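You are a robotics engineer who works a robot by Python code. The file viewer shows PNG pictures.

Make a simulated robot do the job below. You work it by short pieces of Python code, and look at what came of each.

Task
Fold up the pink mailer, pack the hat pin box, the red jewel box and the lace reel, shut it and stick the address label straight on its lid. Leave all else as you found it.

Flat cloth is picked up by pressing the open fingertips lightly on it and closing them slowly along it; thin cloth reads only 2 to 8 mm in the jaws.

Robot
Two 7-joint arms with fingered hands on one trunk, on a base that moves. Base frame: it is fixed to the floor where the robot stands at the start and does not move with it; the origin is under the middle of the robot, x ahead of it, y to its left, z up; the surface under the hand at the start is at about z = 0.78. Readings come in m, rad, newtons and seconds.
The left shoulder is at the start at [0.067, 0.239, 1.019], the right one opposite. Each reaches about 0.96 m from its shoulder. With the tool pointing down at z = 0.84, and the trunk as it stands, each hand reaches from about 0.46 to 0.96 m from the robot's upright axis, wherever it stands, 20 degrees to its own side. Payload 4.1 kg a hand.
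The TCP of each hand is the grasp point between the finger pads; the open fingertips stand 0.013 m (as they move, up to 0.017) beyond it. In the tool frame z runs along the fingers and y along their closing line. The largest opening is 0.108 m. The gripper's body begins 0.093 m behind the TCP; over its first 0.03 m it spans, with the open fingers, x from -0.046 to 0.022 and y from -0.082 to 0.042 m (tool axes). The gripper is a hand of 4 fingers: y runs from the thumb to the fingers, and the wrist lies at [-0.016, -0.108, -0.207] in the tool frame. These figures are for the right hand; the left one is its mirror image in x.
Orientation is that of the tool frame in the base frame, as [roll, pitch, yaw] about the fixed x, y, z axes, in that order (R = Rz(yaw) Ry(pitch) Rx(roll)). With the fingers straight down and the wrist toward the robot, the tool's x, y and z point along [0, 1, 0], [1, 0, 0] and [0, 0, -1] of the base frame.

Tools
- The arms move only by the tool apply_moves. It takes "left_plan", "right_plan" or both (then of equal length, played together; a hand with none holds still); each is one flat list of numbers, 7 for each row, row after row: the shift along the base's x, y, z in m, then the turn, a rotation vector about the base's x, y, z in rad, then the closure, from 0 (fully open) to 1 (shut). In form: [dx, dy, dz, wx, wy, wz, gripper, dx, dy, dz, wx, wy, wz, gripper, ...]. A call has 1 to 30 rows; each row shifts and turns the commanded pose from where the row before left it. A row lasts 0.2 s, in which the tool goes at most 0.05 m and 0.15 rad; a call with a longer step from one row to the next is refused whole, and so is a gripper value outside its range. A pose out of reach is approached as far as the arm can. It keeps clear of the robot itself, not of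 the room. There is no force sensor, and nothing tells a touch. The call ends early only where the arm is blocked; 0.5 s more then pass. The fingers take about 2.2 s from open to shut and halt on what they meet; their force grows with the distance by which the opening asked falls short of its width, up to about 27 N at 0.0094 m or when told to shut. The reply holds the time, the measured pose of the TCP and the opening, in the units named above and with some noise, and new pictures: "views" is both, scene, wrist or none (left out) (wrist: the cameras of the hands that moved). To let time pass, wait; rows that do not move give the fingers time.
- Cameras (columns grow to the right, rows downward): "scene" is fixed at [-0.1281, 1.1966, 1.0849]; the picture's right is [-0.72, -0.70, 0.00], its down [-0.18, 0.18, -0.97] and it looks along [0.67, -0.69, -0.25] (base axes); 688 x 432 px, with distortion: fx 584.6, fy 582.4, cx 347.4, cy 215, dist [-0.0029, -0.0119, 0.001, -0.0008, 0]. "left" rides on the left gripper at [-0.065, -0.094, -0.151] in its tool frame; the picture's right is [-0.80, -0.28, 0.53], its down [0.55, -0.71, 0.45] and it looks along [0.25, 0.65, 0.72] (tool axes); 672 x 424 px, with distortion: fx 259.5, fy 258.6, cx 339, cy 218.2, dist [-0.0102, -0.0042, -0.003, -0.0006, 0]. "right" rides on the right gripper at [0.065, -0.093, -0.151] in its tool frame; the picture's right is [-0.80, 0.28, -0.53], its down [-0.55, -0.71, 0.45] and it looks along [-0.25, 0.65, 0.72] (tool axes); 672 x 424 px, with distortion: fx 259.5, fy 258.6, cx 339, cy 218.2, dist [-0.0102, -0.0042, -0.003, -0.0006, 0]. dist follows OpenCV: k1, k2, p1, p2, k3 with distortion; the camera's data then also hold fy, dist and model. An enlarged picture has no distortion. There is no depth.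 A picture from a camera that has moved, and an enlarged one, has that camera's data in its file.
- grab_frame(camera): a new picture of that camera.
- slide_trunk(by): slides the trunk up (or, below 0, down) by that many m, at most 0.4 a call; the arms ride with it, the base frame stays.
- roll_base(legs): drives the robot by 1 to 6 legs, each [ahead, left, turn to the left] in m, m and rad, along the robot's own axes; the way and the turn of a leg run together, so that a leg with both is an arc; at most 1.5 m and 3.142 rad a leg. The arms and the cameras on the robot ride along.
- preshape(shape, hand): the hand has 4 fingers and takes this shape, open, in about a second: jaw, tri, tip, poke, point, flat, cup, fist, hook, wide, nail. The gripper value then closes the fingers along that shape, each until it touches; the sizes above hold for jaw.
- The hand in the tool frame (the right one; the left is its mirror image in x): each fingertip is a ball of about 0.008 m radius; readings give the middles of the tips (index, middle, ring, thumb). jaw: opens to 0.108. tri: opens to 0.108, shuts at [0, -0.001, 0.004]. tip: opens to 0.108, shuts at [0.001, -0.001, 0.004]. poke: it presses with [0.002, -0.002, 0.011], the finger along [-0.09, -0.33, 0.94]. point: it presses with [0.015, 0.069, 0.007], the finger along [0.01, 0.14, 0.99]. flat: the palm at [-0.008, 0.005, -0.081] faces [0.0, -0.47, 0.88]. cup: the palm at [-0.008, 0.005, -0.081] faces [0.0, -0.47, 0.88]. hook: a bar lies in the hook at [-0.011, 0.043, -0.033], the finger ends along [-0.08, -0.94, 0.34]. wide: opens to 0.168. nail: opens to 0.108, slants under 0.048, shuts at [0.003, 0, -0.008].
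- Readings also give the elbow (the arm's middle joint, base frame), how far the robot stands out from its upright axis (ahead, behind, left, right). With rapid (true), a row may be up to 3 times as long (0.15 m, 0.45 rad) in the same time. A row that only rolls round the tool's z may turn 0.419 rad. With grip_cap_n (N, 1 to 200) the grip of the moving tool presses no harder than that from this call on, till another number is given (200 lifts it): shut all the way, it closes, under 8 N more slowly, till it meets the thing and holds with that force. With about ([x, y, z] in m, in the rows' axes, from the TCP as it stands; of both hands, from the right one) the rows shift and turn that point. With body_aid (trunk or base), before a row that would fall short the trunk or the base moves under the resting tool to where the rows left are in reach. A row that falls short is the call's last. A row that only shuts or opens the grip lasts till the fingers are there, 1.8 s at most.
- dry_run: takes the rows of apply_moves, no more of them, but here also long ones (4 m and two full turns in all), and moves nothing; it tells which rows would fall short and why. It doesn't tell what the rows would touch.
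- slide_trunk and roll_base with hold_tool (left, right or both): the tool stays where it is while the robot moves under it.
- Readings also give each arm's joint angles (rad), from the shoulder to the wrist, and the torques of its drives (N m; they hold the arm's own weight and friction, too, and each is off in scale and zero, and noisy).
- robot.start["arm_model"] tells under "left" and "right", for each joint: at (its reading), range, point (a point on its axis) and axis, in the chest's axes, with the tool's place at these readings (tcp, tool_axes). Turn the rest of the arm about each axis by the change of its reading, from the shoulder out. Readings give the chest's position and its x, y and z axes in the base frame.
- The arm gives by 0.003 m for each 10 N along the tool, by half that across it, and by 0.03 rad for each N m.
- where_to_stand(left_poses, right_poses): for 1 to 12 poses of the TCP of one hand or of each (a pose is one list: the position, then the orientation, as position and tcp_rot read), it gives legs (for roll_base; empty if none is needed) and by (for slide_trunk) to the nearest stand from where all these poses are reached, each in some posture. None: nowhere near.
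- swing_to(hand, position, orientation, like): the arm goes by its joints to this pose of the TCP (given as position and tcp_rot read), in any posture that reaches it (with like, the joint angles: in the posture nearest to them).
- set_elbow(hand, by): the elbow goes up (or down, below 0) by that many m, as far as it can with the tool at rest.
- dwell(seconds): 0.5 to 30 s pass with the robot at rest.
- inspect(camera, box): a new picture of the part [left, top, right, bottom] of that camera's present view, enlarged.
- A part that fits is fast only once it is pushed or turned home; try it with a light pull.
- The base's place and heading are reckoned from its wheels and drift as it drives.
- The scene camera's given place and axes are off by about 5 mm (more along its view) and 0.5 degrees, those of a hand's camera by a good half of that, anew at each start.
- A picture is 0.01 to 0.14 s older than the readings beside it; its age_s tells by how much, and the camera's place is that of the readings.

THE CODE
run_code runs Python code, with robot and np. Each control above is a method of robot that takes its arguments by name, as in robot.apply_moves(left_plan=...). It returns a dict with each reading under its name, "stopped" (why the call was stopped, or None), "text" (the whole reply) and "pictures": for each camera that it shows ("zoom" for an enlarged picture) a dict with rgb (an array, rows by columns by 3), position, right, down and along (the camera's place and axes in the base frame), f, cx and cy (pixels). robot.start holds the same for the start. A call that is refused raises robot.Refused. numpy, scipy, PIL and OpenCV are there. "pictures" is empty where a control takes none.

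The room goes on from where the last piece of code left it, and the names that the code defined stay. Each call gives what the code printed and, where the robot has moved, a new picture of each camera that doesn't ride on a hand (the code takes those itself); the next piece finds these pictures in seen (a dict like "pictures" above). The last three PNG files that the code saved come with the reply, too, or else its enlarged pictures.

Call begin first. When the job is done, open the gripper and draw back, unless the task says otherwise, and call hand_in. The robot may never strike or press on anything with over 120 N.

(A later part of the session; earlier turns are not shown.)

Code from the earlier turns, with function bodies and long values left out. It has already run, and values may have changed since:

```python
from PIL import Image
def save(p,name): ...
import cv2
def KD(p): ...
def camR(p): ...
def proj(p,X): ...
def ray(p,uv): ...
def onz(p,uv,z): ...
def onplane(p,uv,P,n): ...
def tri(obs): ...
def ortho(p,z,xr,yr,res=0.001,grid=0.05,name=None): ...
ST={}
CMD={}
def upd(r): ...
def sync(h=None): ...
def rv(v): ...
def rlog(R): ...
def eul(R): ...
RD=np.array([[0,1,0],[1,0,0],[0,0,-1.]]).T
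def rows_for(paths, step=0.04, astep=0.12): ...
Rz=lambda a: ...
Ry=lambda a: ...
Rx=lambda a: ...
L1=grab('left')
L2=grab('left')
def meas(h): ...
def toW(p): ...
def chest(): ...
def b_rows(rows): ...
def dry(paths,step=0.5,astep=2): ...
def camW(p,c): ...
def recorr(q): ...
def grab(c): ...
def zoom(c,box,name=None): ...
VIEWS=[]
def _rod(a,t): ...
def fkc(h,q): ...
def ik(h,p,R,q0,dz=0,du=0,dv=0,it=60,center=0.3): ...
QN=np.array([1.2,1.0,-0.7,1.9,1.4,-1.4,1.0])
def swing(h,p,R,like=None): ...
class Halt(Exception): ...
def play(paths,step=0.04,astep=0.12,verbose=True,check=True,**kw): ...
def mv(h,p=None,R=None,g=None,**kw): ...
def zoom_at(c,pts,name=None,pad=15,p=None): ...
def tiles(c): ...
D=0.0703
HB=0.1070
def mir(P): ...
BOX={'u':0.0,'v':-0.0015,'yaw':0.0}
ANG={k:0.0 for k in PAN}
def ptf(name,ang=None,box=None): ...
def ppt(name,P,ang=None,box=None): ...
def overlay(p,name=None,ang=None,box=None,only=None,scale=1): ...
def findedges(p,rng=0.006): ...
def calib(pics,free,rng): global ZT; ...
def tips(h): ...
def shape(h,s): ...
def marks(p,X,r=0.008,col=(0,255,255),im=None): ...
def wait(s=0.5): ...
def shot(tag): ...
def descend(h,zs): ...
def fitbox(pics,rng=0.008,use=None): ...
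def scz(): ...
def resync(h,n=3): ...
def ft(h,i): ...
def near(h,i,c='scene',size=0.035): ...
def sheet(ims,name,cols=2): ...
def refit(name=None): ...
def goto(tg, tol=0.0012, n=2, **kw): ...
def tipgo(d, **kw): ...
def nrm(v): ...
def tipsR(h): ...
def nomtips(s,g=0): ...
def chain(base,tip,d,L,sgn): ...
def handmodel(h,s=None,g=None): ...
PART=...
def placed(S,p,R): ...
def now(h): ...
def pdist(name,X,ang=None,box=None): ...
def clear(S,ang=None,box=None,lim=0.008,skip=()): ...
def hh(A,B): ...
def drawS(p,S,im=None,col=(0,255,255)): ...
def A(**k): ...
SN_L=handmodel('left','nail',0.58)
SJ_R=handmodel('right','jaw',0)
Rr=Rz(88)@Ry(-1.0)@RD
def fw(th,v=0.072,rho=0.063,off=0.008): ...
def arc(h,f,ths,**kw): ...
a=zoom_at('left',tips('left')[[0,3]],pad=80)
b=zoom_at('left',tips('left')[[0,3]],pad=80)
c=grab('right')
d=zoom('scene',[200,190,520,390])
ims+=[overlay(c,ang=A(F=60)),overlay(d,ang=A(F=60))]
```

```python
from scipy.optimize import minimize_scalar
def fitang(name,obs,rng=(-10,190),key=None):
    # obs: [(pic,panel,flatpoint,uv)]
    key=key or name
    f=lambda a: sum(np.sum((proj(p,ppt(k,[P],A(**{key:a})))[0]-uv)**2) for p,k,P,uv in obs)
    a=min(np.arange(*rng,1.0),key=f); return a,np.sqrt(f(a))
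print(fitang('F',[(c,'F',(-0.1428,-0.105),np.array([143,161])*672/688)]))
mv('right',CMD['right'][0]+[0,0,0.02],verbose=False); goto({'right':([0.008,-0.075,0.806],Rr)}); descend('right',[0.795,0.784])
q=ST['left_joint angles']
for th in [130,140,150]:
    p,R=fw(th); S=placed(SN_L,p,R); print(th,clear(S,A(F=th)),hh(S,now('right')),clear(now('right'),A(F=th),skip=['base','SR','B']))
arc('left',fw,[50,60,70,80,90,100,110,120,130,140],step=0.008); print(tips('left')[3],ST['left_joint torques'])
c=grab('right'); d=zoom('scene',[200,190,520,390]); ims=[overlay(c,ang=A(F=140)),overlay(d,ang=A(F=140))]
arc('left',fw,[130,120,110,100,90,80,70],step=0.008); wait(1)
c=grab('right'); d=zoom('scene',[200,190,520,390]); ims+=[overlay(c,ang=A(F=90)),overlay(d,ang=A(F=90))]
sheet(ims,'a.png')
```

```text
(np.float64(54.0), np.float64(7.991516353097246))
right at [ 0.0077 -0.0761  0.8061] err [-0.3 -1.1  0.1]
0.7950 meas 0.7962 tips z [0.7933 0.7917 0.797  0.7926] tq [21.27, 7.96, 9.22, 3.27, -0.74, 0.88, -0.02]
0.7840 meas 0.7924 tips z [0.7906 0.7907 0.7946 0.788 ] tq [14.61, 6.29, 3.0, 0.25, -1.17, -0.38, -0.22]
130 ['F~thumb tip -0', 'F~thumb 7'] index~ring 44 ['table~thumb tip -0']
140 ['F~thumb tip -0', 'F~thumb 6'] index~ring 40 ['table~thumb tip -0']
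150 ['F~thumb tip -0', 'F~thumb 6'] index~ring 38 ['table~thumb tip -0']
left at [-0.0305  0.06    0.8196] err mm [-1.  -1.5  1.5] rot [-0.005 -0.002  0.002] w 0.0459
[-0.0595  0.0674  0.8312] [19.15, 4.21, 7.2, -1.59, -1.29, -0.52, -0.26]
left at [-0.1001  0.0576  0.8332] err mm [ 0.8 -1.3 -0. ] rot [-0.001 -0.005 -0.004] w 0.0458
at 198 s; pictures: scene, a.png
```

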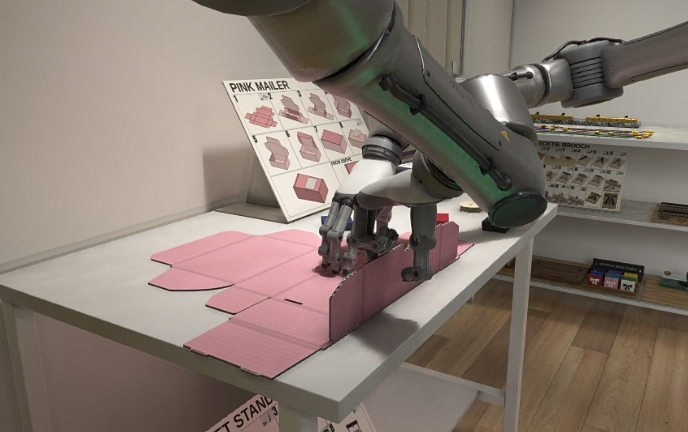

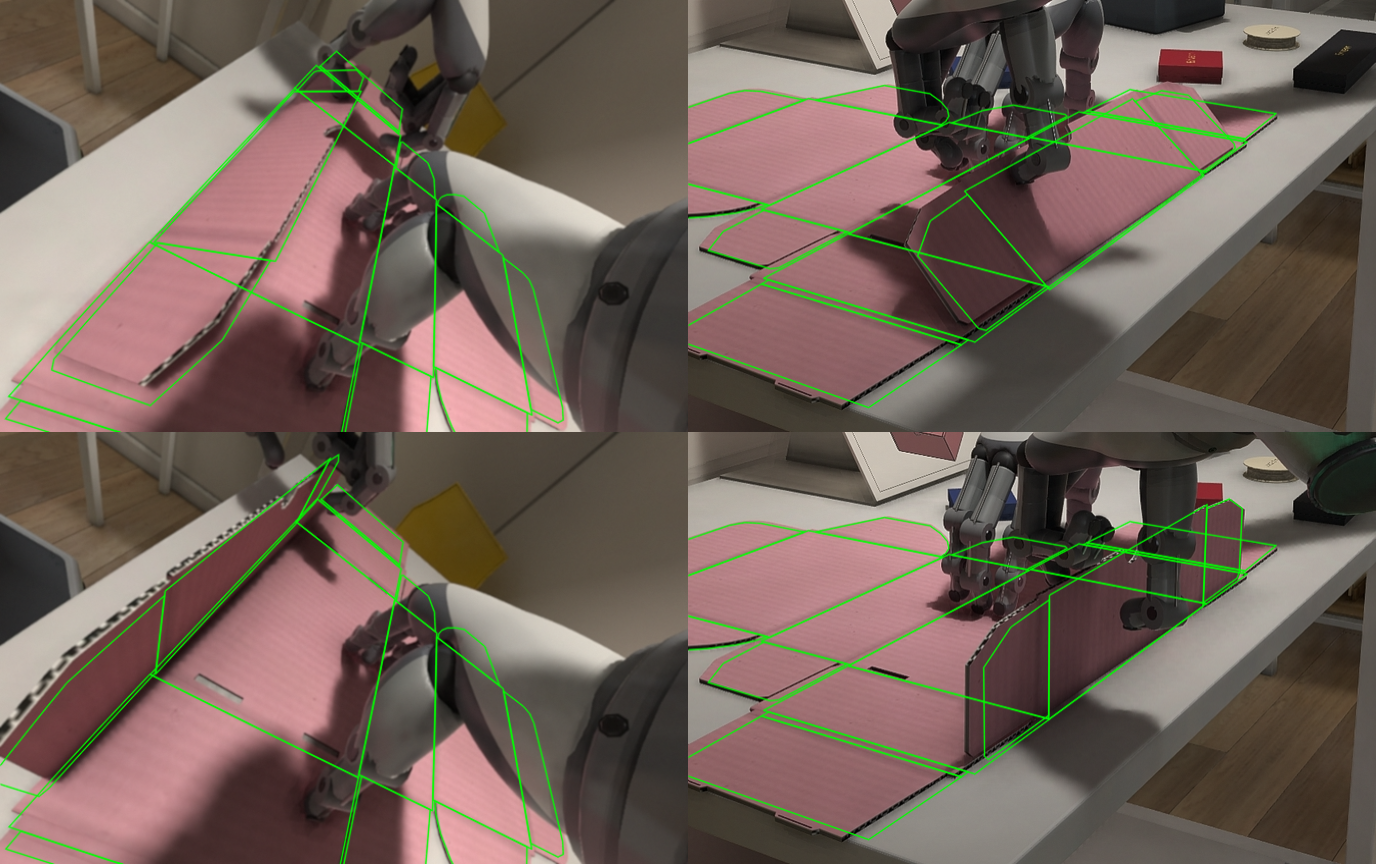

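```python
play({'left':[(CMD['left'][0]+[0,0.0,0.08],None,None),([-0.03,0.2,0.96],RD,None)],'right':[(CMD['right'][0]+[0,0,0.09],None,None),([0.0,-0.18,0.96],Rz(30)@RD,None)]})
wait(5)
USE_NOFRONT=[0,1,2,4,5,6,8,9,10,11,13,14,15,17]
def refit(name=None,use=None):
    z=scz()
    for r_ in (0.02,0.011,0.006): fitbox(z,r_,use)
    if name: sheet([overlay(z[0]),overlay(z[1])],name)
ANG['F']=90; refit('a.png',USE_NOFRONT)
a=grab('left'); b=grab('right'); sheet([overlay(a),overlay(b)],'b.png')
```

```text
left at [-0.0286  0.199   0.96  ] err mm [ 1.4 -1.   0. ] rot [-0.005 -0.001 -0.005] w 0.0458
right at [ 0.0005 -0.1815  0.9616] err mm [ 0.5 -1.5  1.6] rot [-0.    -0.005 -0.006] w 0.1045
74 med 0.484500020989458 {'u': np.float64(-0.02596741371050762), 'v': np.float64(-0.0015040067607717303), 'yaw': np.float64(-1.5859472882462922)}
70 med 0.2070025726601677 {'u': np.float64(-0.02611285212813257), 'v': np.float64(-0.0011609977962691183), 'yaw': np.float64(-1.6563683209417708)}
68 med 0.25305769172893555 {'u': np.float64(-0.02616519024820667), 'v': np.float64(-0.0010796768699155236), 'yaw': np.float64(-1.662720150005206)}
at 206 s; pictures: scene, a.png, b.png
```

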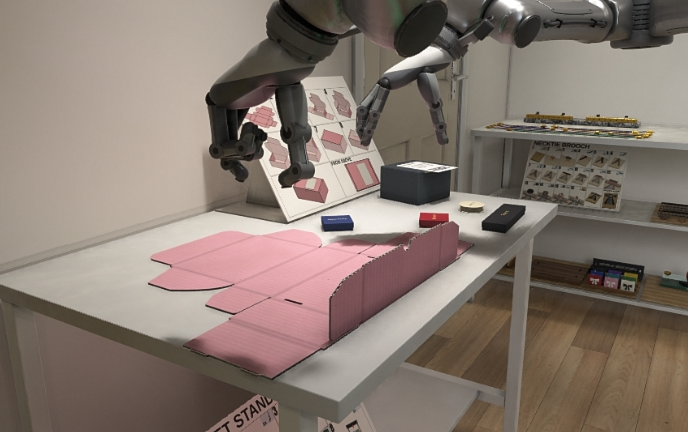

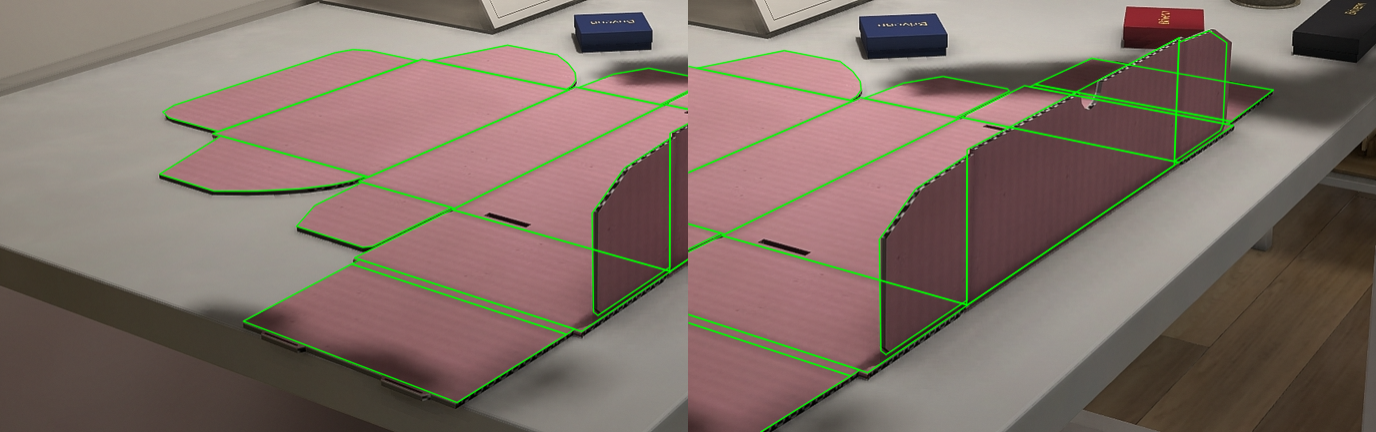

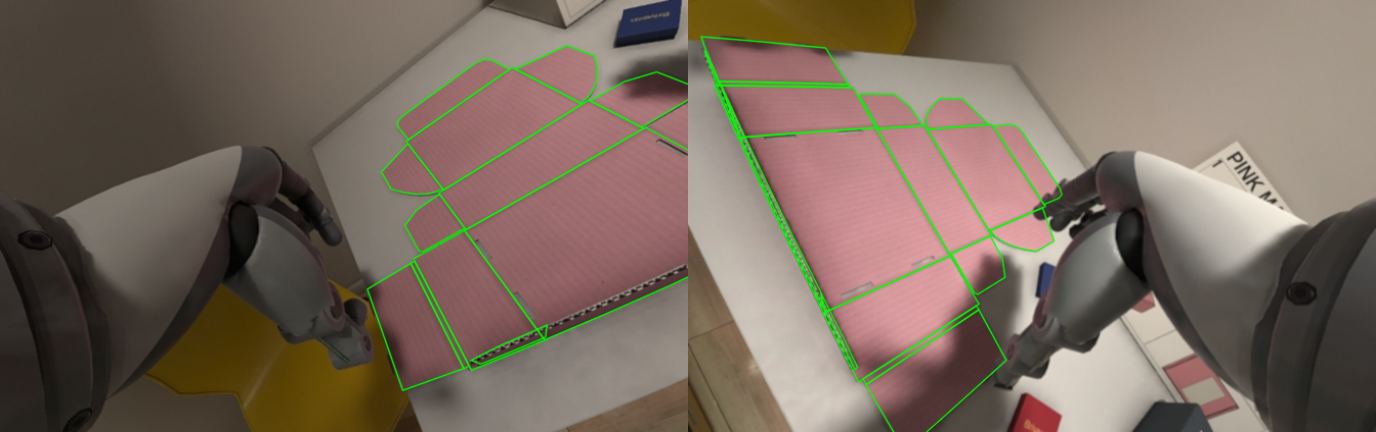

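```python
def armS(h,q=None,dz=0):
    q=ST[h+'_joint angles'] if q is None else q; P,T,pts,axs=fkc(h,q); c,C=chest(); c=c+[0,0,dz]
    return c+pts@C.T, axs@C.T
mv('left',[0.0,0.17,0.88],Rz(-50)@Ry(-20)@RD)
pts,axs=armS('left'); print(pts,axs, toW(ST['left_elbow']))
s=grab('scene'); im=s['rgb'].copy()
for i in range(3,7):
    uv=proj(s,[pts[i],pts[i]+0.1*axs[i]]).astype(int); cv2.line(im,tuple(uv[0].tolist()),tuple(uv[1].tolist()),(0,255,0),1); cv2.putText(im,str(i+1),tuple(uv[0].tolist()),0,0.6,(255,255,0),2)
Image.fromarray(cv2.resize(im,None,fx=1.5,fy=1.5)).save('a.png')
L2w=camW(L2,'left'); sheet([L2w['rgb'],VIEWS[0]['rgb'],grab('right')['rgb'],c['rgb']],'b.png'); RV2=grab('right')
```

```text
left at [0.0025 0.1697 0.8807] err mm [ 2.5 -0.3  0.7] rot [-0.003 -0.001 -0.005] w 0.0458
[[-0.5651  0.1582  1.1559]
 [-0.5455  0.2278  1.1693]
 [-0.4839  0.3247  1.1737]
 [-0.3178  0.5373  1.1667]
 [-0.2423  0.4849  1.1059]
 [-0.0991  0.3122  1.0402]
 [-0.0697  0.2766  1.0103]] [[ 0.0065 -0.9547 -0.2975]
 [ 0.3679 -0.2743  0.8885]
 [-0.5355 -0.8436 -0.0388]
 [-0.4479  0.3226 -0.8338]
 [-0.4925  0.6894  0.5312]
 [-0.4989  0.2764 -0.8214]
 [-0.5364  0.6458  0.5433]] [-0.3207  0.5401  1.1662]
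at 208 s; pictures: scene, a.png, b.png
```

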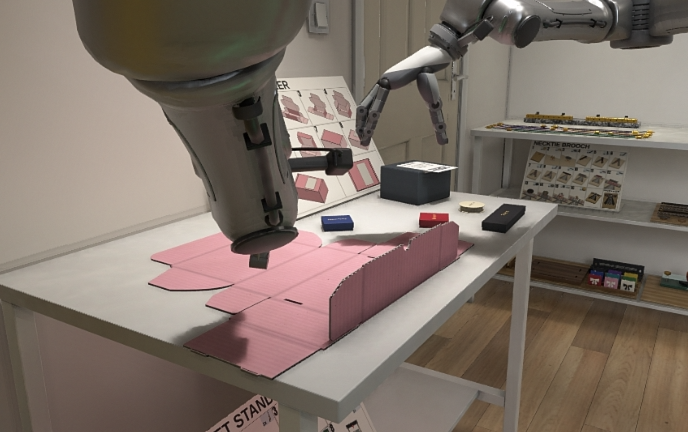

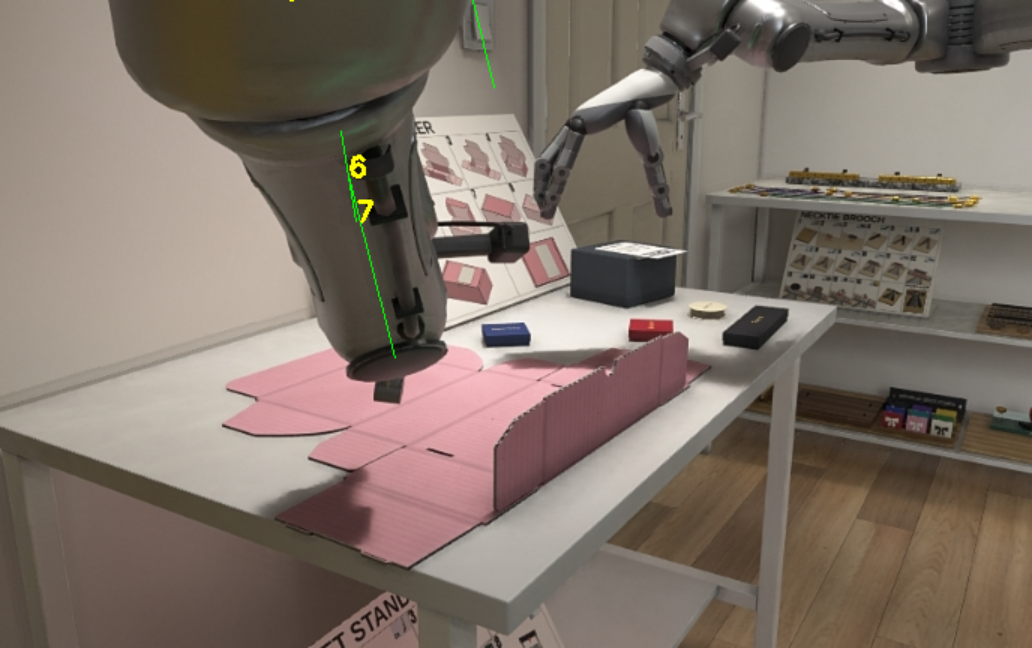

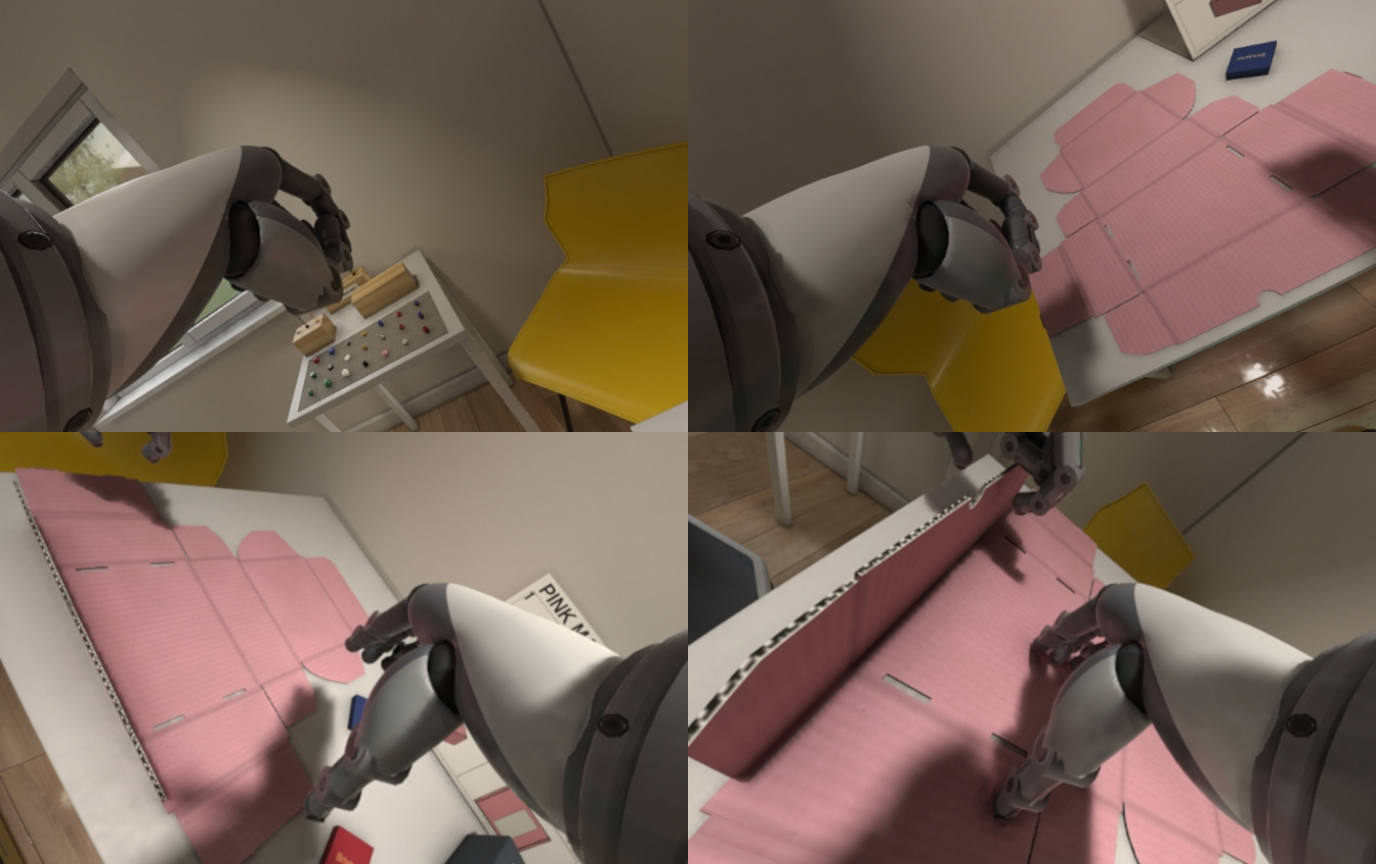

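```python
recorr(VIEWS[0])
print('chair top',tri([(L2w,(533,172)),(c,(446,51))]), tri([(L2w,(533,172)),(VIEWS[0],(160,350))]))
print('chair waist',tri([(L2w,(553,256)),(VIEWS[0],(235,368))]))
L1w=camW(L1,'left')
print('bead table corner', onplane(L2w,[(456,327)],toW([0.008,1.154,0]),[0,1,0]), 'back', tri([(L2w,(408,247)),(L1w,(172,332))]))
def forearm(h,q,dz=0):
    pts,axs=armS(h,q,dz); S=[]; sg=1 if h=='left' else -1
    e=pts[5]+0.075*axs[5]*SG6[h]
    for f in np.linspace(0,1,6): S.append((*(pts[4]*(1-f)+e*f),0.055-0.015*f,7))
    S.append((*pts[5],0.05,7)); S.append((*(pts[5]+0.04*axs[5]*SG6[h]),0.045,7)); S.append((*pts[3],0.085,8))
    return np.array(S)
SG6={'left':1,'right':1}; PART[7]='forearm'; PART[8]='elbow'
im=drawS(s,forearm('left',None)); 
for sg,col in [(1,(255,0,0)),(-1,(0,255,0))]:
    SG6['right']=sg; im=drawS(s,forearm('right',None),im,col)
Image.fromarray(cv2.resize(im,None,fx=1.5,fy=1.5)).save('a.png')
```

```text
chair top (array([0.178 , 0.8707, 0.8022]), [array([-0.7,  1. ]), array([1.1, 0.1])]) (array([-0.5054, -0.5925,  1.5181]), [array([-10533., -10172.]), array([-10160., -10350.])])
chair waist (array([ 0.5585,  1.9806, -0.4696]), [array([-0.4,  0.3]), array([-0.1, -0.5])])
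bead table corner [[-0.2691  0.5892  0.693 ]] back (array([-0.2417,  0.5059,  0.9531]), [array([12.2, 13.4]), array([-19.1,  -1.5])])
at 208 s; pictures: a.png
```

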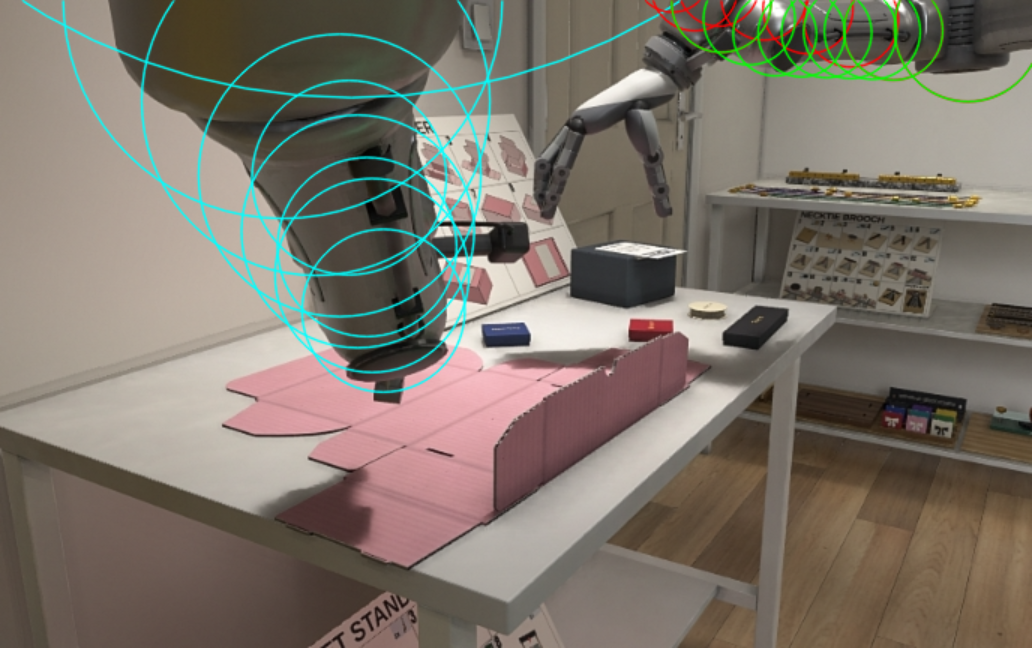

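```python
SG6['right']=-1
SW_L=handmodel('left','wide',0)
def frame(c,d):
    # tool rotation with chord direction c and dorsal direction d
    ct=nrm([0,0.62,0.79]); dt=np.array([0,ct[2],-ct[1]]); Mt=np.c_[np.cross(dt,ct),dt,ct]
    c=nrm(c); d=nrm(d-np.dot(d,c)*c); return np.c_[np.cross(d,c),d,c]@Mt.T
MID_W=np.array([0.010,0.0918,-0.019])
def bw(th,box,rho=0.105,v=0.085,gam=12,beta=0,thh=None,off=0.008,lid=0):
    a=A(B=th,lid=lid); P=ppt('lid',[(D+rho,v,-0.0032-off)],a,box)[0]
    t=np.radians(th if thh is None else thh); n=np.array([np.sin(t),0,-np.cos(t)]); e=np.array([np.cos(t),0,np.sin(t)])
    c=np.array([0,-1.,0])*np.cos(np.radians(beta))+e*np.sin(np.radians(beta)); c=c*np.cos(np.radians(gam))-n*np.sin(np.radians(gam))
    R=Rz(box['yaw'])@frame(c,n); return P-R@MID_W,R
def ikall(h,p,R,n=14,**kw):
    rs=np.random.RandomState(0); out=[]
    for i in range(n):
        q0=QN.copy(); q0[4:]=rs.uniform([-2.5,-1.8,-2.8],[2.5,1.8,2.8]); q,e,m,el=ik(h,p,R,q0,it=50,**kw)
        if e<0.002 and not any(np.abs(q-o[0]).max()<0.5 for o in out): out.append((q,m,el))
    return sorted(out,key=lambda o:-o[1])
box=dict(u=-0.04,v=0.165,yaw=0)
kw=dict(du=0.09,dv=0.1,dz=-0.03)
for th,thh,beta in [(0,10,10),(45,45,0),(90,85,-10),(135,110,-15)]:
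    p,R=bw(th,box,thh=thh,beta=beta); print(th,p,clear(placed(SW_L,p,R),A(B=th),box))
    for q,m,el in ikall('left',p,R,**kw)[:4]: print('   ',np.round(q,2),round(m,2),el)
```

```text
0 [0.1223 0.3091 0.8446] ['lid~index tip -2', 'lid~index 4', 'lid~middle tip 1', 'lid~middle 7', 'lid~ring tip 6', 'flL~index tip 1', 'flL~index 4', 'flL~middle tip 6', 'table~ring -8']
    [ 0.61  0.5  -0.6   0.6  -0.41  1.58 -2.25] 0.43 [-0.2258  0.4761  0.8652]
    [ 0.56  0.37  0.19  0.94  2.08 -1.66  1.4 ] 0.35 [-0.2377  0.4561  0.8454]
    [ 1.06  0.67 -1.88  0.54 -2.34 -1.68  0.72] 0.33 [-0.1415  0.4924  0.9904]
45 [0.0665 0.3083 0.9084] ['lid~index tip 1', 'lid~index 7', 'lid~middle tip 1', 'lid~middle 7', 'lid~ring tip 3', 'flL~index tip 5', 'flL~index 8', 'flL~middle tip 5', 'flL~middle 8', 'flL~ring tip 6']
    [ 0.67  0.56 -0.5   0.7  -0.62  1.77 -2.66] 0.24 [-0.2093  0.4952  0.8929]
    [ 1.24  0.77 -1.96  0.71 -2.5  -1.78  0.17] 0.23 [-0.1243  0.507   1.063 ]
    [ 0.63  0.51  0.    1.04  2.24 -1.79  0.94] 0.22 [-0.2196  0.4948  0.8822]
90 [-0.0314  0.3056  0.9133] ['lid~index tip 2', 'lid~middle tip 1', 'lid~middle 7', 'lid~ring tip 1', 'lid~ring 8', 'flL~middle tip 5', 'flL~ring tip 3', 'flL~ring 8']
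    [ 1.17  1.15 -1.86  1.44  0.16  1.3   2.5 ] 0.5 [-0.2081  0.6202  1.1092]
    [ 0.49  0.75 -0.15  1.55  2.26 -1.62  0.46] 0.39 [-0.2777  0.5739  0.8976]
    [ 1.54  1.   -2.2   1.3  -2.68 -1.42 -0.62] 0.19 [-0.1477  0.5538  1.1883]
    [ 0.49  0.62 -0.19  1.2  -1.04  1.76 -2.98] 0.02 [-0.2675  0.5323  0.868 ]
135 [-0.1146  0.3037  0.8612] ['lid~index tip 8', 'lid~middle tip 1', 'lid~middle 7', 'lid~ring tip -4', 'lid~ring 2', 'flL~middle tip 6', 'flL~ring tip -2', 'flL~ring 2']
    [ 0.94  1.35 -1.64  1.78 -0.09  0.93  2.17] 0.73 [-0.2863  0.6716  1.1058]
    [ 0.23  0.87 -0.13  1.95  2.12 -1.39  0.14] 0.56 [-0.3697  0.6177  0.8911]
    [ 1.63  1.16 -2.32  1.7  -2.7  -1.03 -1.17] 0.16 [-0.1865  0.5902  1.2242]
at 208 s; pictures: none, as the robot has not moved
```

```python
box=dict(u=-0.025,v=0.175,yaw=0)
IDX_J=np.array([0.0084,0.0611,0.0044])
for du in [0.06,0.1]:
  kw=dict(du=du,dv=0.12,dz=-0.03)
  for yaw,pit,ub in [(45,-15,-0.04),(60,-20,-0.04),(75,-15,-0.035),(30,-20,-0.04),(88,-1,0.0)]:
    R=Rz(yaw)@Ry(pit)@RD; p=ppt('base',[(ub,0.03,0.008)],box=box)[0]-R@IDX_J; S=placed(SJ_R,p,R)
    q,e,m,el=ik('right',p,R,QN,**kw); print(du,yaw,pit,np.round(q,2),round(e,3),round(m,2),el); 
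    if du==0.1: print('      ',clear(S,A(B=135,lid=8),box,lim=0.02,skip=['base']))
  for th,thh,beta in [(0,10,15)]:
    p,R=bw(th,box,thh=thh,beta=beta,v=0.10); print(th,p,clear(placed(SW_L,p,R),A(B=th),box))
    for q,m,el in ikall('left',p,R,**kw)[:4]: print('   ',np.round(q,2),round(m,2),el)
```

```text
0.06 45 -15 [ 0.65  0.6  -1.26  2.27  0.09 -1.15  0.94] 0.0 0.24 [-0.2549 -0.292   0.8745]
0.06 60 -20 [ 0.61  0.7  -1.18  2.21  0.31 -0.8   0.62] 0.0 0.3 [-0.2695 -0.3259  0.8862]
0.06 75 -15 [ 0.73  0.71 -1.08  2.14  0.86 -0.8   0.14] 0.0 0.37 [-0.2346 -0.3223  0.9194]
0.06 30 -20 [ 0.43  0.4  -1.21  2.22 -0.26 -1.34  0.97] 0.0 0.29 [-0.3212 -0.2342  0.8009]
0.06 88 -1 [ 1.02  0.65 -1.12  1.92  1.31 -1.   -0.18] 0.0 0.6 [-0.1612 -0.2757  0.9923]
0 [0.1322 0.3339 0.8437] ['lid~index tip 2', 'lid~middle tip 1', 'lid~ring tip 6', 'flL~index tip -2', 'flL~index 4', 'flL~middle tip 1', 'flL~middle 7', 'flL~ring tip 6']
    [ 0.74  0.48 -0.91  0.39 -0.06  1.59 -2.37] 0.36 [-0.2202  0.4734  0.8885]
    [ 0.67  0.35  0.29  0.73  1.98 -1.66  1.31] 0.35 [-0.2325  0.4615  0.8702]
    [ 1.02  0.53 -1.83  0.21 -2.29 -1.73  0.86] 0.17 [-0.1683  0.4663  0.9568]
0.1 45 -15 [ 0.59  0.59 -1.31  2.35  0.01 -1.23  0.95] 0.0 0.16 [-0.2322 -0.2901  0.8585]
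       ['F~index -6', 'F~middle 8', 'F~palm 4', 'lid~index 16', 'lid~middle 7', 'lid~ring -5', 'lid~palm -12', 'lid~wrist 14', 'tuck~palm 3', 'tuck~wrist -0', 'flR~palm 4', 'table~thumb -8']
0.1 60 -20 [ 0.59  0.72 -1.25  2.3   0.18 -0.84  0.71] 0.0 0.22 [-0.2397 -0.3335  0.8836]
       ['F~index -3', 'F~middle 14', 'F~thumb 5', 'F~palm -1', 'lid~index 16', 'lid~middle 5', 'lid~ring -9', 'lid~palm -16', 'lid~wrist 8', 'tuck~palm 13', 'tuck~wrist 12', 'eFR~thumb 17', 'eFR~palm 9', 'flR~palm -6', 'flR~wrist -3', 'table~thumb -10']
0.1 75 -15 [ 0.69  0.74 -1.13  2.25  0.74 -0.82  0.25] 0.0 0.27 [-0.208  -0.3319  0.913 ]
       ['F~index 13', 'F~thumb tip 18', 'F~thumb -2', 'F~palm 12', 'B~ring 8', 'lid~index 3', 'lid~middle -10', 'lid~ring -10', 'lid~thumb 12', 'lid~palm -16', 'lid~wrist 5', 'tuck~palm 9', 'tuck~wrist 19', 'eFR~thumb 9', 'flR~thumb 15', 'flR~palm -18', 'flR~wrist -18', 'SR~thumb tip 17', 'SR~thumb 8', 'table~thumb -8']
0.1 30 -20 [ 0.3   0.34 -1.21  2.28 -0.36 -1.38  0.86] 0.0 0.23 [-0.3329 -0.217   0.7736]
       ['F~index -8', 'F~middle -4', 'F~ring 5', 'F~palm -1', 'lid~middle 19', 'lid~ring 10', 'lid~palm 7', 'table~thumb tip -4']
0.1 88 -1 [ 0.99  0.68 -1.14  2.05  1.22 -1.   -0.07] 0.0 0.46 [-0.1309 -0.2888  0.9854]
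       ['B~index 10', 'B~middle -8', 'B~ring tip 5', 'B~ring -8', 'B~thumb -0', 'lid~index -11', 'lid~middle -9', 'lid~ring 9', 'lid~thumb -8', 'lid~palm 13', 'eBR~thumb 13', 'flR~thumb 6', 'SR~thumb tip 7', 'SR~thumb 14', 'table~thumb tip 4']
0 [0.1322 0.3339 0.8437] ['lid~index tip 2', 'lid~middle tip 1', 'lid~ring tip 6', 'flL~index tip -2', 'flL~index 4', 'flL~middle tip 1', 'flL~middle 7', 'flL~ring tip 6']
    [ 0.53  0.47 -0.43  0.69 -0.51  1.49 -2.22] 0.52 [-0.2383  0.496   0.8467]
    [ 0.49  0.34  0.24  1.04  2.06 -1.58  1.43] 0.43 [-0.2484  0.4704  0.8278]
    [ 1.05  0.73 -1.86  0.65 -2.3  -1.59  0.65] 0.41 [-0.1397  0.5318  0.9962]
at 208 s; pictures: none, as the robot has not moved
```

```python
mv('left',[-0.04,0.12,0.93],RD,verbose=False); shape('left','jaw')
Rl=Rz(BOX['yaw'])@RD; pw=ppt('F',[(-D-0.052,0.045,-0.0016)])[0]; print(pw)
play({'left':[(pw+[0,0,0.07],Rl,0.6)],'right':[([0.0,-0.24,0.96],Rz(30)@RD,0)]})
goto({'left':(pw+[0,0,0.002],Rl)},step=0.02); print(clear(now('left'),lim=0.02))
play({'left':[(None,None,1.0)]},grip_cap_n=20); wait(); print(ST['left_grip_width'],ST['left_fingertips'])
sheet([overlay(grab('left')),overlay(grab('right'))],'a.png')
```

```text
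[-0.0952  0.0459  0.834 ]
left at [-0.0937  0.0478  0.9055] err mm [1.5 1.9 1.5] rot [-0.    -0.001  0.001] w 0.0421
right at [-0.0001 -0.2426  0.9608] err mm [-0.1 -2.6  0.8] rot [ 0.001 -0.004 -0.004] w 0.1045
left at [-0.0949  0.0463  0.8341] err [ 0.3  0.4 -1.9]
['F~index tip 20', 'F~middle tip 20', 'F~thumb tip 20']
left at [-0.0946  0.0462  0.8341] err mm [ 0.6  0.3 -1.9] rot [ 0.001  0.003 -0.008] w 0.0
0.0 [[-0.0062, 0.0021, 0.004], [0.0108, 0.0037, 0.0027], [0.0284, 0.0025, 0.0013], [-0.0011, -0.0113, 0.003]]
at 220 s; pictures: scene, a.png
```

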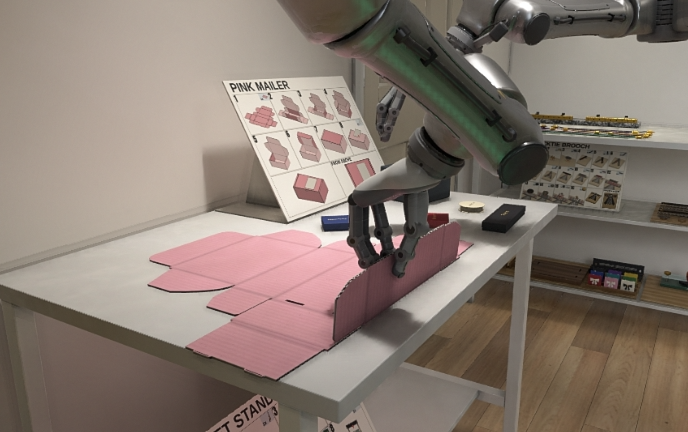

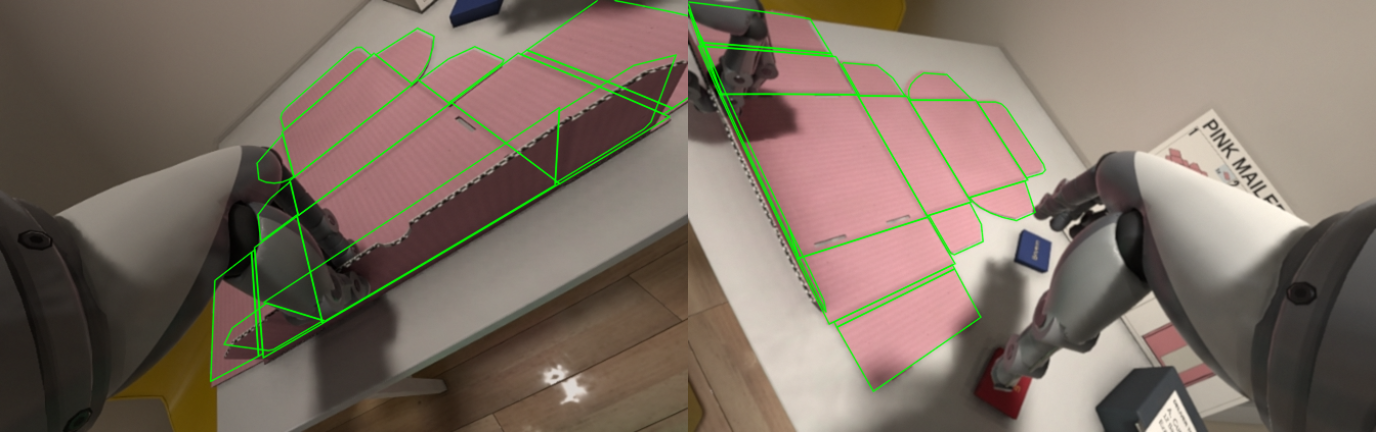

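```python
mv('left',CMD['left'][0]+[0.004,0,0],verbose=False)
mv('left',CMD['left'][0]+[0.0,0.06,0],step=0.008); print(ST['left_fingertips'])
BOX['v']+=0.06
def handfit(c,rngs=(0.02,0.011,0.006),use=USE_NOFRONT):
    z=tiles(c)
    for r_ in rngs: fitbox(z,r_,use)
    return z
z=handfit('right'); sheet([overlay(z[0]),overlay(z[1])],'a.png')
```

```text
left at [-0.0921  0.1066  0.8363] err mm [-0.8  0.7  0.3] rot [-0.001  0.001 -0.01 ] w 0.0
[[-0.0102, 0.0017, 0.0037], [0.0098, 0.0023, 0.0031], [0.027, 0.001, 0.0003], [-0.0018, -0.012, 0.0029]]
74 med 0.23862429320664566 {'u': np.float64(-0.026159179097216823), 'v': np.float64(0.060022233953707926), 'yaw': np.float64(-1.2395699022303055)}
74 med 0.2750011651830241 {'u': np.float64(-0.02622187065973624), 'v': np.float64(0.06003511232757607), 'yaw': np.float64(-1.2462935114914397)}
74 med 0.24225101000329463 {'u': np.float64(-0.02629243988373689), 'v': np.float64(0.06009576415737209), 'yaw': np.float64(-1.246676932027384)}
at 223 s; pictures: scene, a.png
```

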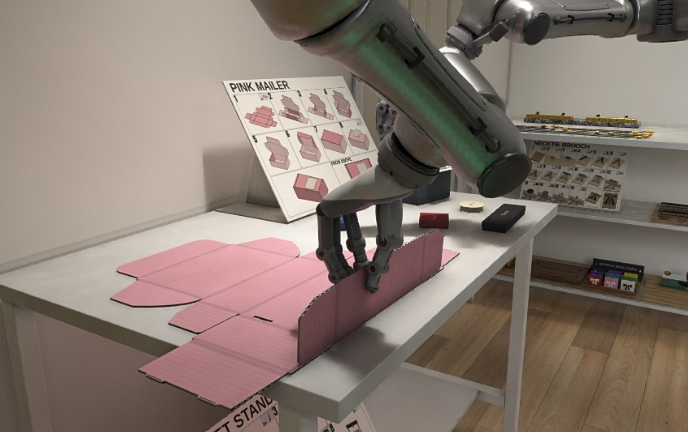

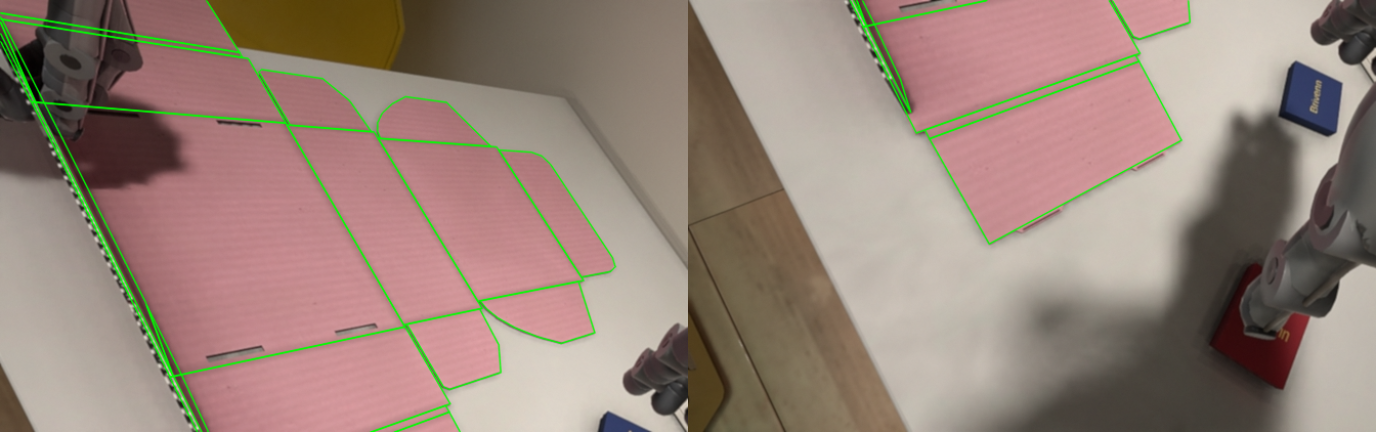

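```python
box=dict(u=-0.03,v=0.118,yaw=25)
print(ppt('base',[(-D,HB),(-D,-HB),(D,HB),(0.175,0.10),(0.344,0.09),(0.156,0.10)],box=box))
SF_R=handmodel('right','flat')
for dz in [0,-0.07]:
  kw=dict(dz=dz); print('dz',dz)
  for th,thh,beta,v in [(-4,5,8,0.105),(20,20,5,0.09),(45,45,0,0.085),(90,85,-10,0.085),(135,120,-15,0.085)]:
    p,R=bw(th,box,thh=thh,beta=beta,v=v); print(th,p,clear(placed(SW_L,p,R),A(B=max(th,0)),box) if dz==0 else '')
    for q,m,el in ikall('left',p,R,**kw)[:4]: print('   ',np.round(q,2),round(m,2),el)
  R=Rz(88+box['yaw'])@Ry(-1)@RD; p=ppt('base',[(-0.02,0.03,0.008)],box=box)[0]-R@IDX_J
  q,e,m,el=ik('right',p,R,QN,**kw); print('hold',np.round(q,2),round(e,3),round(m,2),el, clear(placed(SJ_R,p,R),A(B=95),box,lim=0.02,skip=['base']))
  for yaw,vb,ub in [(90,-0.085,-0.035),(85,-0.08,-0.03),(95,-0.08,-0.035)]:
    R=Rz(yaw+box['yaw'])@Ry(-5)@RD; p=ppt('base',[(ub,vb,0.008)],box=box)[0]-R@np.array([-0.012,0.114,-0.021])
    q,e,m,el=ik('right',p,R,QN,**kw); print('flat',np.round(q,2),round(e,3),round(m,2),el, clear(placed(SF_R,p,R),A(B=135,lid=5),box,lim=0.015))
```

```text
[[-0.1389  0.1853  0.7835]
 [-0.0485 -0.0087  0.7835]
 [-0.0115  0.2447  0.7835]
 [ 0.0863  0.2826  0.7835]
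 [ 0.2437  0.3449  0.7835]
 [ 0.0691  0.2746  0.7835]]
dz 0
-4 [0.0545 0.3385 0.8383] ['flL~index tip 6', 'flL~middle tip 8']
    [ 0.48  0.53 -0.28  0.58 -0.47  1.41 -2.23] 0.54 [-0.3583  0.4007  0.8712]
    [ 0.46  0.38  0.48  0.95  1.95 -1.51  1.42] 0.5 [-0.3638  0.3736  0.8529]
    [ 0.91  0.81 -1.78  0.51 -2.2  -1.54  0.72] 0.47 [-0.2786  0.4473  0.9954]
20 [0.0446 0.3171 0.8795] ['lid~index tip 1', 'lid~index 7', 'lid~middle tip 1', 'lid~middle 7', 'lid~ring tip 3', 'flL~index tip 2', 'flL~index 7', 'flL~middle tip 2', 'flL~middle 7', 'flL~ring tip 4']
    [ 0.5   0.53 -0.19  0.64 -0.61  1.47 -2.37] 0.53 [-0.3495  0.4016  0.8781]
    [ 0.48  0.41  0.42  1.01  2.   -1.55  1.26] 0.46 [-0.3563  0.3809  0.8614]
    [ 0.99  0.86 -1.8   0.6  -2.25 -1.56  0.5 ] 0.45 [-0.2677  0.4551  1.0276]
45 [0.006  0.2929 0.9084] ['lid~index tip 1', 'lid~index 7', 'lid~middle tip 1', 'lid~middle 7', 'lid~ring tip 3', 'flL~index tip 5', 'flL~index 8', 'flL~middle tip 5', 'flL~middle 8', 'flL~ring tip 6']
    [ 1.11  0.95 -1.89  0.78 -2.36 -1.55  0.08] 0.45 [-0.2619  0.4713  1.078 ]
    [ 0.46  0.5   0.29  1.14  2.07 -1.58  0.94] 0.43 [-0.363   0.4061  0.8713]
    [ 0.5   0.54 -0.06  0.76 -0.84  1.57 -2.63] 0.37 [-0.3519  0.4085  0.8807]
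    [ 1.01  1.01 -1.93  1.11  0.79  1.44  2.9 ] 0.1 [-0.2933  0.4982  1.0612]
90 [-0.0817  0.2491  0.9133] ['lid~index tip 2', 'lid~middle tip 1', 'lid~middle 7', 'lid~ring tip 1', 'lid~ring 8', 'flL~middle tip 5', 'flL~ring tip 3', 'flL~ring 8']
    [ 1.01  1.3  -1.75  1.57  0.4   1.    2.38] 0.62 [-0.3547  0.5582  1.127 ]
    [ 0.29  0.68  0.09  1.65  2.03 -1.4   0.56] 0.61 [-0.4299  0.4681  0.8793]
    [ 1.4   1.19 -2.1   1.35 -2.54 -1.17 -0.65] 0.32 [-0.2895  0.5116  1.1939]
    [ 0.33  0.56  0.09  1.26 -1.21  1.55 -2.91] 0.09 [-0.4104  0.4284  0.8581]
135 [-0.1548  0.2128  0.8478] ['lid~index tip 5', 'lid~middle tip 1', 'lid~middle 7', 'lid~ring tip -1', 'lid~ring 5', 'flL~middle tip 6', 'flL~ring tip 0', 'flL~ring 5']
    [ 0.65  1.41 -1.41  1.96  0.28  0.47  1.76] 0.55 [-0.4315  0.5906  1.1072]
    [ 0.03  0.83 -0.07  2.08  1.79 -1.    0.18] 0.44 [-0.5246  0.5128  0.8935]
    [ 1.39  1.33 -2.09  1.77 -2.48 -0.68 -1.45] 0.39 [-0.3329  0.5434  1.2086]
hold [ 1.14  0.36 -1.06  1.38  1.66 -1.21 -0.91] 0.0 0.76 [-0.1868 -0.2797  1.0204] ['lid~palm 17', 'lid~wrist 19', 'flR~palm 18', 'flR~wrist 14', 'SR~thumb tip 7', 'SR~thumb 14', 'table~thumb tip 4']
flat [ 1.02  0.55 -0.92  1.26  1.81 -1.36 -1.3 ] 0.0 0.64 [-0.2126 -0.3643  1.005 ] ['base~index tip 5', 'base~index 10', 'base~middle tip 0', 'base~middle 5', 'base~ring tip 4', 'base~ring 9', 'F~index tip 1', 'F~index 0', 'eFR~index tip 4', 'eFR~index -0', 'eFR~thumb tip -0', 'eFR~thumb -2', 'eFR~palm 7', 'flR~middle 14', 'flR~ring 0', 'flR~palm 5', 'SR~index tip 9', 'SR~index 11', 'SR~middle tip 14', 'SR~middle 12', 'SR~ring tip 9', 'SR~ring 10', 'SR~thumb tip 4', 'SR~thumb 8', 'table~middle tip 3']
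flat [ 0.97  0.58 -0.91  1.35  1.76 -1.3  -1.18] 0.0 0.71 [-0.2224 -0.3787  0.9963] ['base~index tip 5', 'base~index 10', 'base~middle tip 0', 'base~middle 5', 'base~ring tip 4', 'base~ring 9', 'F~index tip 5', 'F~index 3', 'lid~ring 15', 'eFR~index tip 13', 'eFR~index -0', 'eFR~thumb tip -0', 'eFR~thumb -4', 'eFR~palm 3', 'flR~middle 15', 'flR~ring -1', 'flR~palm 2', 'SR~index tip 14', 'SR~index 14', 'SR~middle 14', 'SR~ring tip 11', 'SR~ring 11', 'SR~thumb tip 4', 'SR~thumb 8', 'table~middle tip 3']
flat [ 1.07  0.5  -0.95  1.14  1.84 -1.43 -1.4 ] 0.0 0.58 [-0.2008 -0.3397  1.0137] ['base~index tip 5', 'base~index 10', 'base~middle tip 0', 'base~middle 5', 'base~ring tip 4', 'base~ring 9', 'F~index tip 2', 'F~index 2', 'lid~ring 11', 'eFR~index tip 7', 'eFR~index 2', 'eFR~thumb tip 5', 'eFR~thumb 5', 'eFR~palm 12', 'flR~middle 10', 'flR~ring -4', 'flR~palm -0', 'SR~index tip 11', 'SR~index 12', 'SR~middle 14', 'SR~ring tip 14', 'SR~ring 14', 'SR~thumb tip 4', 'SR~thumb 8', 'table~middle tip 3']
dz -0.07
-4 [0.0545 0.3385 0.8383] 
    [ 0.4   0.56 -0.13  0.89 -0.6   1.27 -2.02] 0.74 [-0.3864  0.4208  0.796 ]
    [ 1.01  1.01 -1.77  0.85 -2.22 -1.4   0.67] 0.61 [-0.289   0.4954  0.9948]
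    [ 0.4   0.39  0.45  1.24  1.97 -1.4   1.64] 0.6 [-0.384   0.3792  0.7736]
20 [0.0446 0.3171 0.8795] 
    [ 0.45  0.56 -0.09  0.9  -0.69  1.35 -2.17] 0.65 [-0.3682  0.419   0.8063]
    [ 1.1   1.03 -1.8   0.89 -2.27 -1.44  0.47] 0.57 [-0.2794  0.4944  1.0224]
    [ 0.45  0.43  0.42  1.26  2.01 -1.46  1.46] 0.55 [-0.3685  0.3872  0.7868]
45 [0.006  0.2929 0.9084] 
    [ 0.48  0.58 -0.01  0.97 -0.85  1.49 -2.44] 0.52 [-0.3596  0.4243  0.816 ]
    [ 0.46  0.52  0.32  1.34  2.07 -1.52  1.13] 0.49 [-0.3665  0.4146  0.8044]
    [ 1.23  1.09 -1.88  1.   -2.38 -1.45  0.1 ] 0.48 [-0.2764  0.4994  1.0671]
    [ 1.14  1.14 -1.96  1.32  0.8   1.37  2.92] 0.08 [-0.3026  0.5211  1.0504]
90 [-0.0817  0.2491  0.9133] 
    [ 0.33  0.73  0.14  1.76  2.05 -1.39  0.72] 0.62 [-0.4186  0.4815  0.8273]
    [ 1.14  1.4  -1.79  1.68  0.39  0.98  2.47] 0.54 [-0.3683  0.5672  1.1034]
    [ 1.54  1.3  -2.1   1.47 -2.59 -1.12 -0.54] 0.27 [-0.3153  0.5249  1.171 ]
    [ 0.37  0.62  0.1   1.38 -1.16  1.52 -2.75] 0.25 [-0.3984  0.4474  0.8084]
135 [-0.1548  0.2128  0.8478] 
    [ 0.75  1.53 -1.41  2.07  0.25  0.45  1.89] 0.44 [-0.4423  0.5972  1.0849]
    [ 0.08  0.92 -0.01  2.18  1.83 -0.99  0.34] 0.33 [-0.5113  0.5355  0.8534]
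    [ 1.59  1.44 -2.15  1.89 -2.55 -0.63 -1.29] 0.31 [-0.3621  0.5509  1.1892]
hold [ 1.23  0.41 -1.03  1.45  1.73 -1.25 -0.82] 0.0 0.76 [-0.1744 -0.2898  0.9904] ['lid~palm 17', 'lid~wrist 19', 'flR~palm 18', 'flR~wrist 14', 'SR~thumb tip 7', 'SR~thumb 14', 'table~thumb tip 4']
flat [ 1.09  0.63 -0.92  1.36  1.88 -1.39 -1.19] 0.0 0.61 [-0.2044 -0.3823  0.9719] ['base~index tip 5', 'base~index 10', 'base~middle tip 0', 'base~middle 5', 'base~ring tip 4', 'base~ring 9', 'F~index tip 1', 'F~index 0', 'eFR~index tip 4', 'eFR~index -0', 'eFR~thumb tip -0', 'eFR~thumb -2', 'eFR~palm 7', 'flR~middle 14', 'flR~ring 0', 'flR~palm 5', 'SR~index tip 9', 'SR~index 11', 'SR~middle tip 14', 'SR~middle 12', 'SR~ring tip 9', 'SR~ring 10', 'SR~thumb tip 4', 'SR~thumb 8', 'table~middle tip 3']
flat [ 1.05  0.65 -0.9   1.46  1.83 -1.33 -1.07] 0.0 0.68 [-0.2132 -0.3954  0.9635] ['base~index tip 5', 'base~index 10', 'base~middle tip 0', 'base~middle 5', 'base~ring tip 4', 'base~ring 9', 'F~index tip 5', 'F~index 3', 'lid~ring 15', 'eFR~index tip 13', 'eFR~index -0', 'eFR~thumb tip -0', 'eFR~thumb -4', 'eFR~palm 3', 'flR~middle 15', 'flR~ring -1', 'flR~palm 2', 'SR~index tip 14', 'SR~index 14', 'SR~middle 14', 'SR~ring tip 11', 'SR~ring 11', 'SR~thumb tip 4', 'SR~thumb 8', 'table~middle tip 3']
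flat [ 1.14  0.58 -0.94  1.26  1.91 -1.45 -1.3 ] 0.0 0.56 [-0.1932 -0.3596  0.9803] ['base~index tip 5', 'base~index 10', 'base~middle tip 0', 'base~middle 5', 'base~ring tip 4', 'base~ring 9', 'F~index tip 2', 'F~index 2', 'lid~ring 11', 'eFR~index tip 7', 'eFR~index 2', 'eFR~thumb tip 5', 'eFR~thumb 5', 'eFR~palm 12', 'flR~middle 10', 'flR~ring -4', 'flR~palm -0', 'SR~index tip 11', 'SR~index 12', 'SR~middle 14', 'SR~ring tip 14', 'SR~ring 14', 'SR~thumb tip 4', 'SR~thumb 8', 'table~middle tip 3']
at 223 s; pictures: none, as the robot has not moved
```

```python
def carry(h,box2,n=6,**kw):
    R0,t0=ptf('base'); p,R=CMD[h]; pl=R0.T@(p-t0); Rl=R0.T@R; W_=[]
    for f in np.linspace(0,1,n+1)[1:]:
        b={k:BOX[k]*(1-f)+box2[k]*f for k in('u','v','yaw')}; R1,t1=ptf('base',box=b); W_.append((t1+R1@pl,R1@Rl,None))
    play({h:W_},**kw); BOX.update({k:box2[k] for k in('u','v','yaw')})
carry('left',dict(u=-0.028,v=0.118,yaw=25),step=0.008,astep=0.03)
mv('left',g=0.55,verbose=False); wait()
play({'left':[(CMD['left'][0]+[0,0,0.12],None,None)],'right':[([0.0,-0.10,0.97],Rz(10)@RD,0)]})
z=handfit('right'); sheet([overlay(z[0]),overlay(z[1])],'a.png')
```

```text
left at [-0.1063  0.1307  0.8356] err mm [ 0.2  0.3 -0.4] rot [-0.006  0.003 -0.011] w 0.0
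left at [-0.1068  0.1311  0.9545] err mm [-0.2  0.7 -1.5] rot [-0.004  0.003 -0.007] w 0.0487
right at [ 0.0004 -0.1007  0.9705] err mm [ 0.4 -0.7  0.5] rot [-0.002 -0.002 -0.004] w 0.1045
27 med 0.2902464948070565 {'u': np.float64(-0.029338161666224598), 'v': np.float64(0.12342271275555003), 'yaw': np.float64(28.717976620375257)}
47 med 0.31143124421868856 {'u': np.float64(-0.02890064820254861), 'v': np.float64(0.12306515487371993), 'yaw': np.float64(28.67303946557682)}
47 med 0.3488760155769199 {'u': np.float64(-0.029014543076637228), 'v': np.float64(0.12309487181999341), 'yaw': np.float64(28.68233100780327)}
at 231 s; pictures: scene, a.png
```

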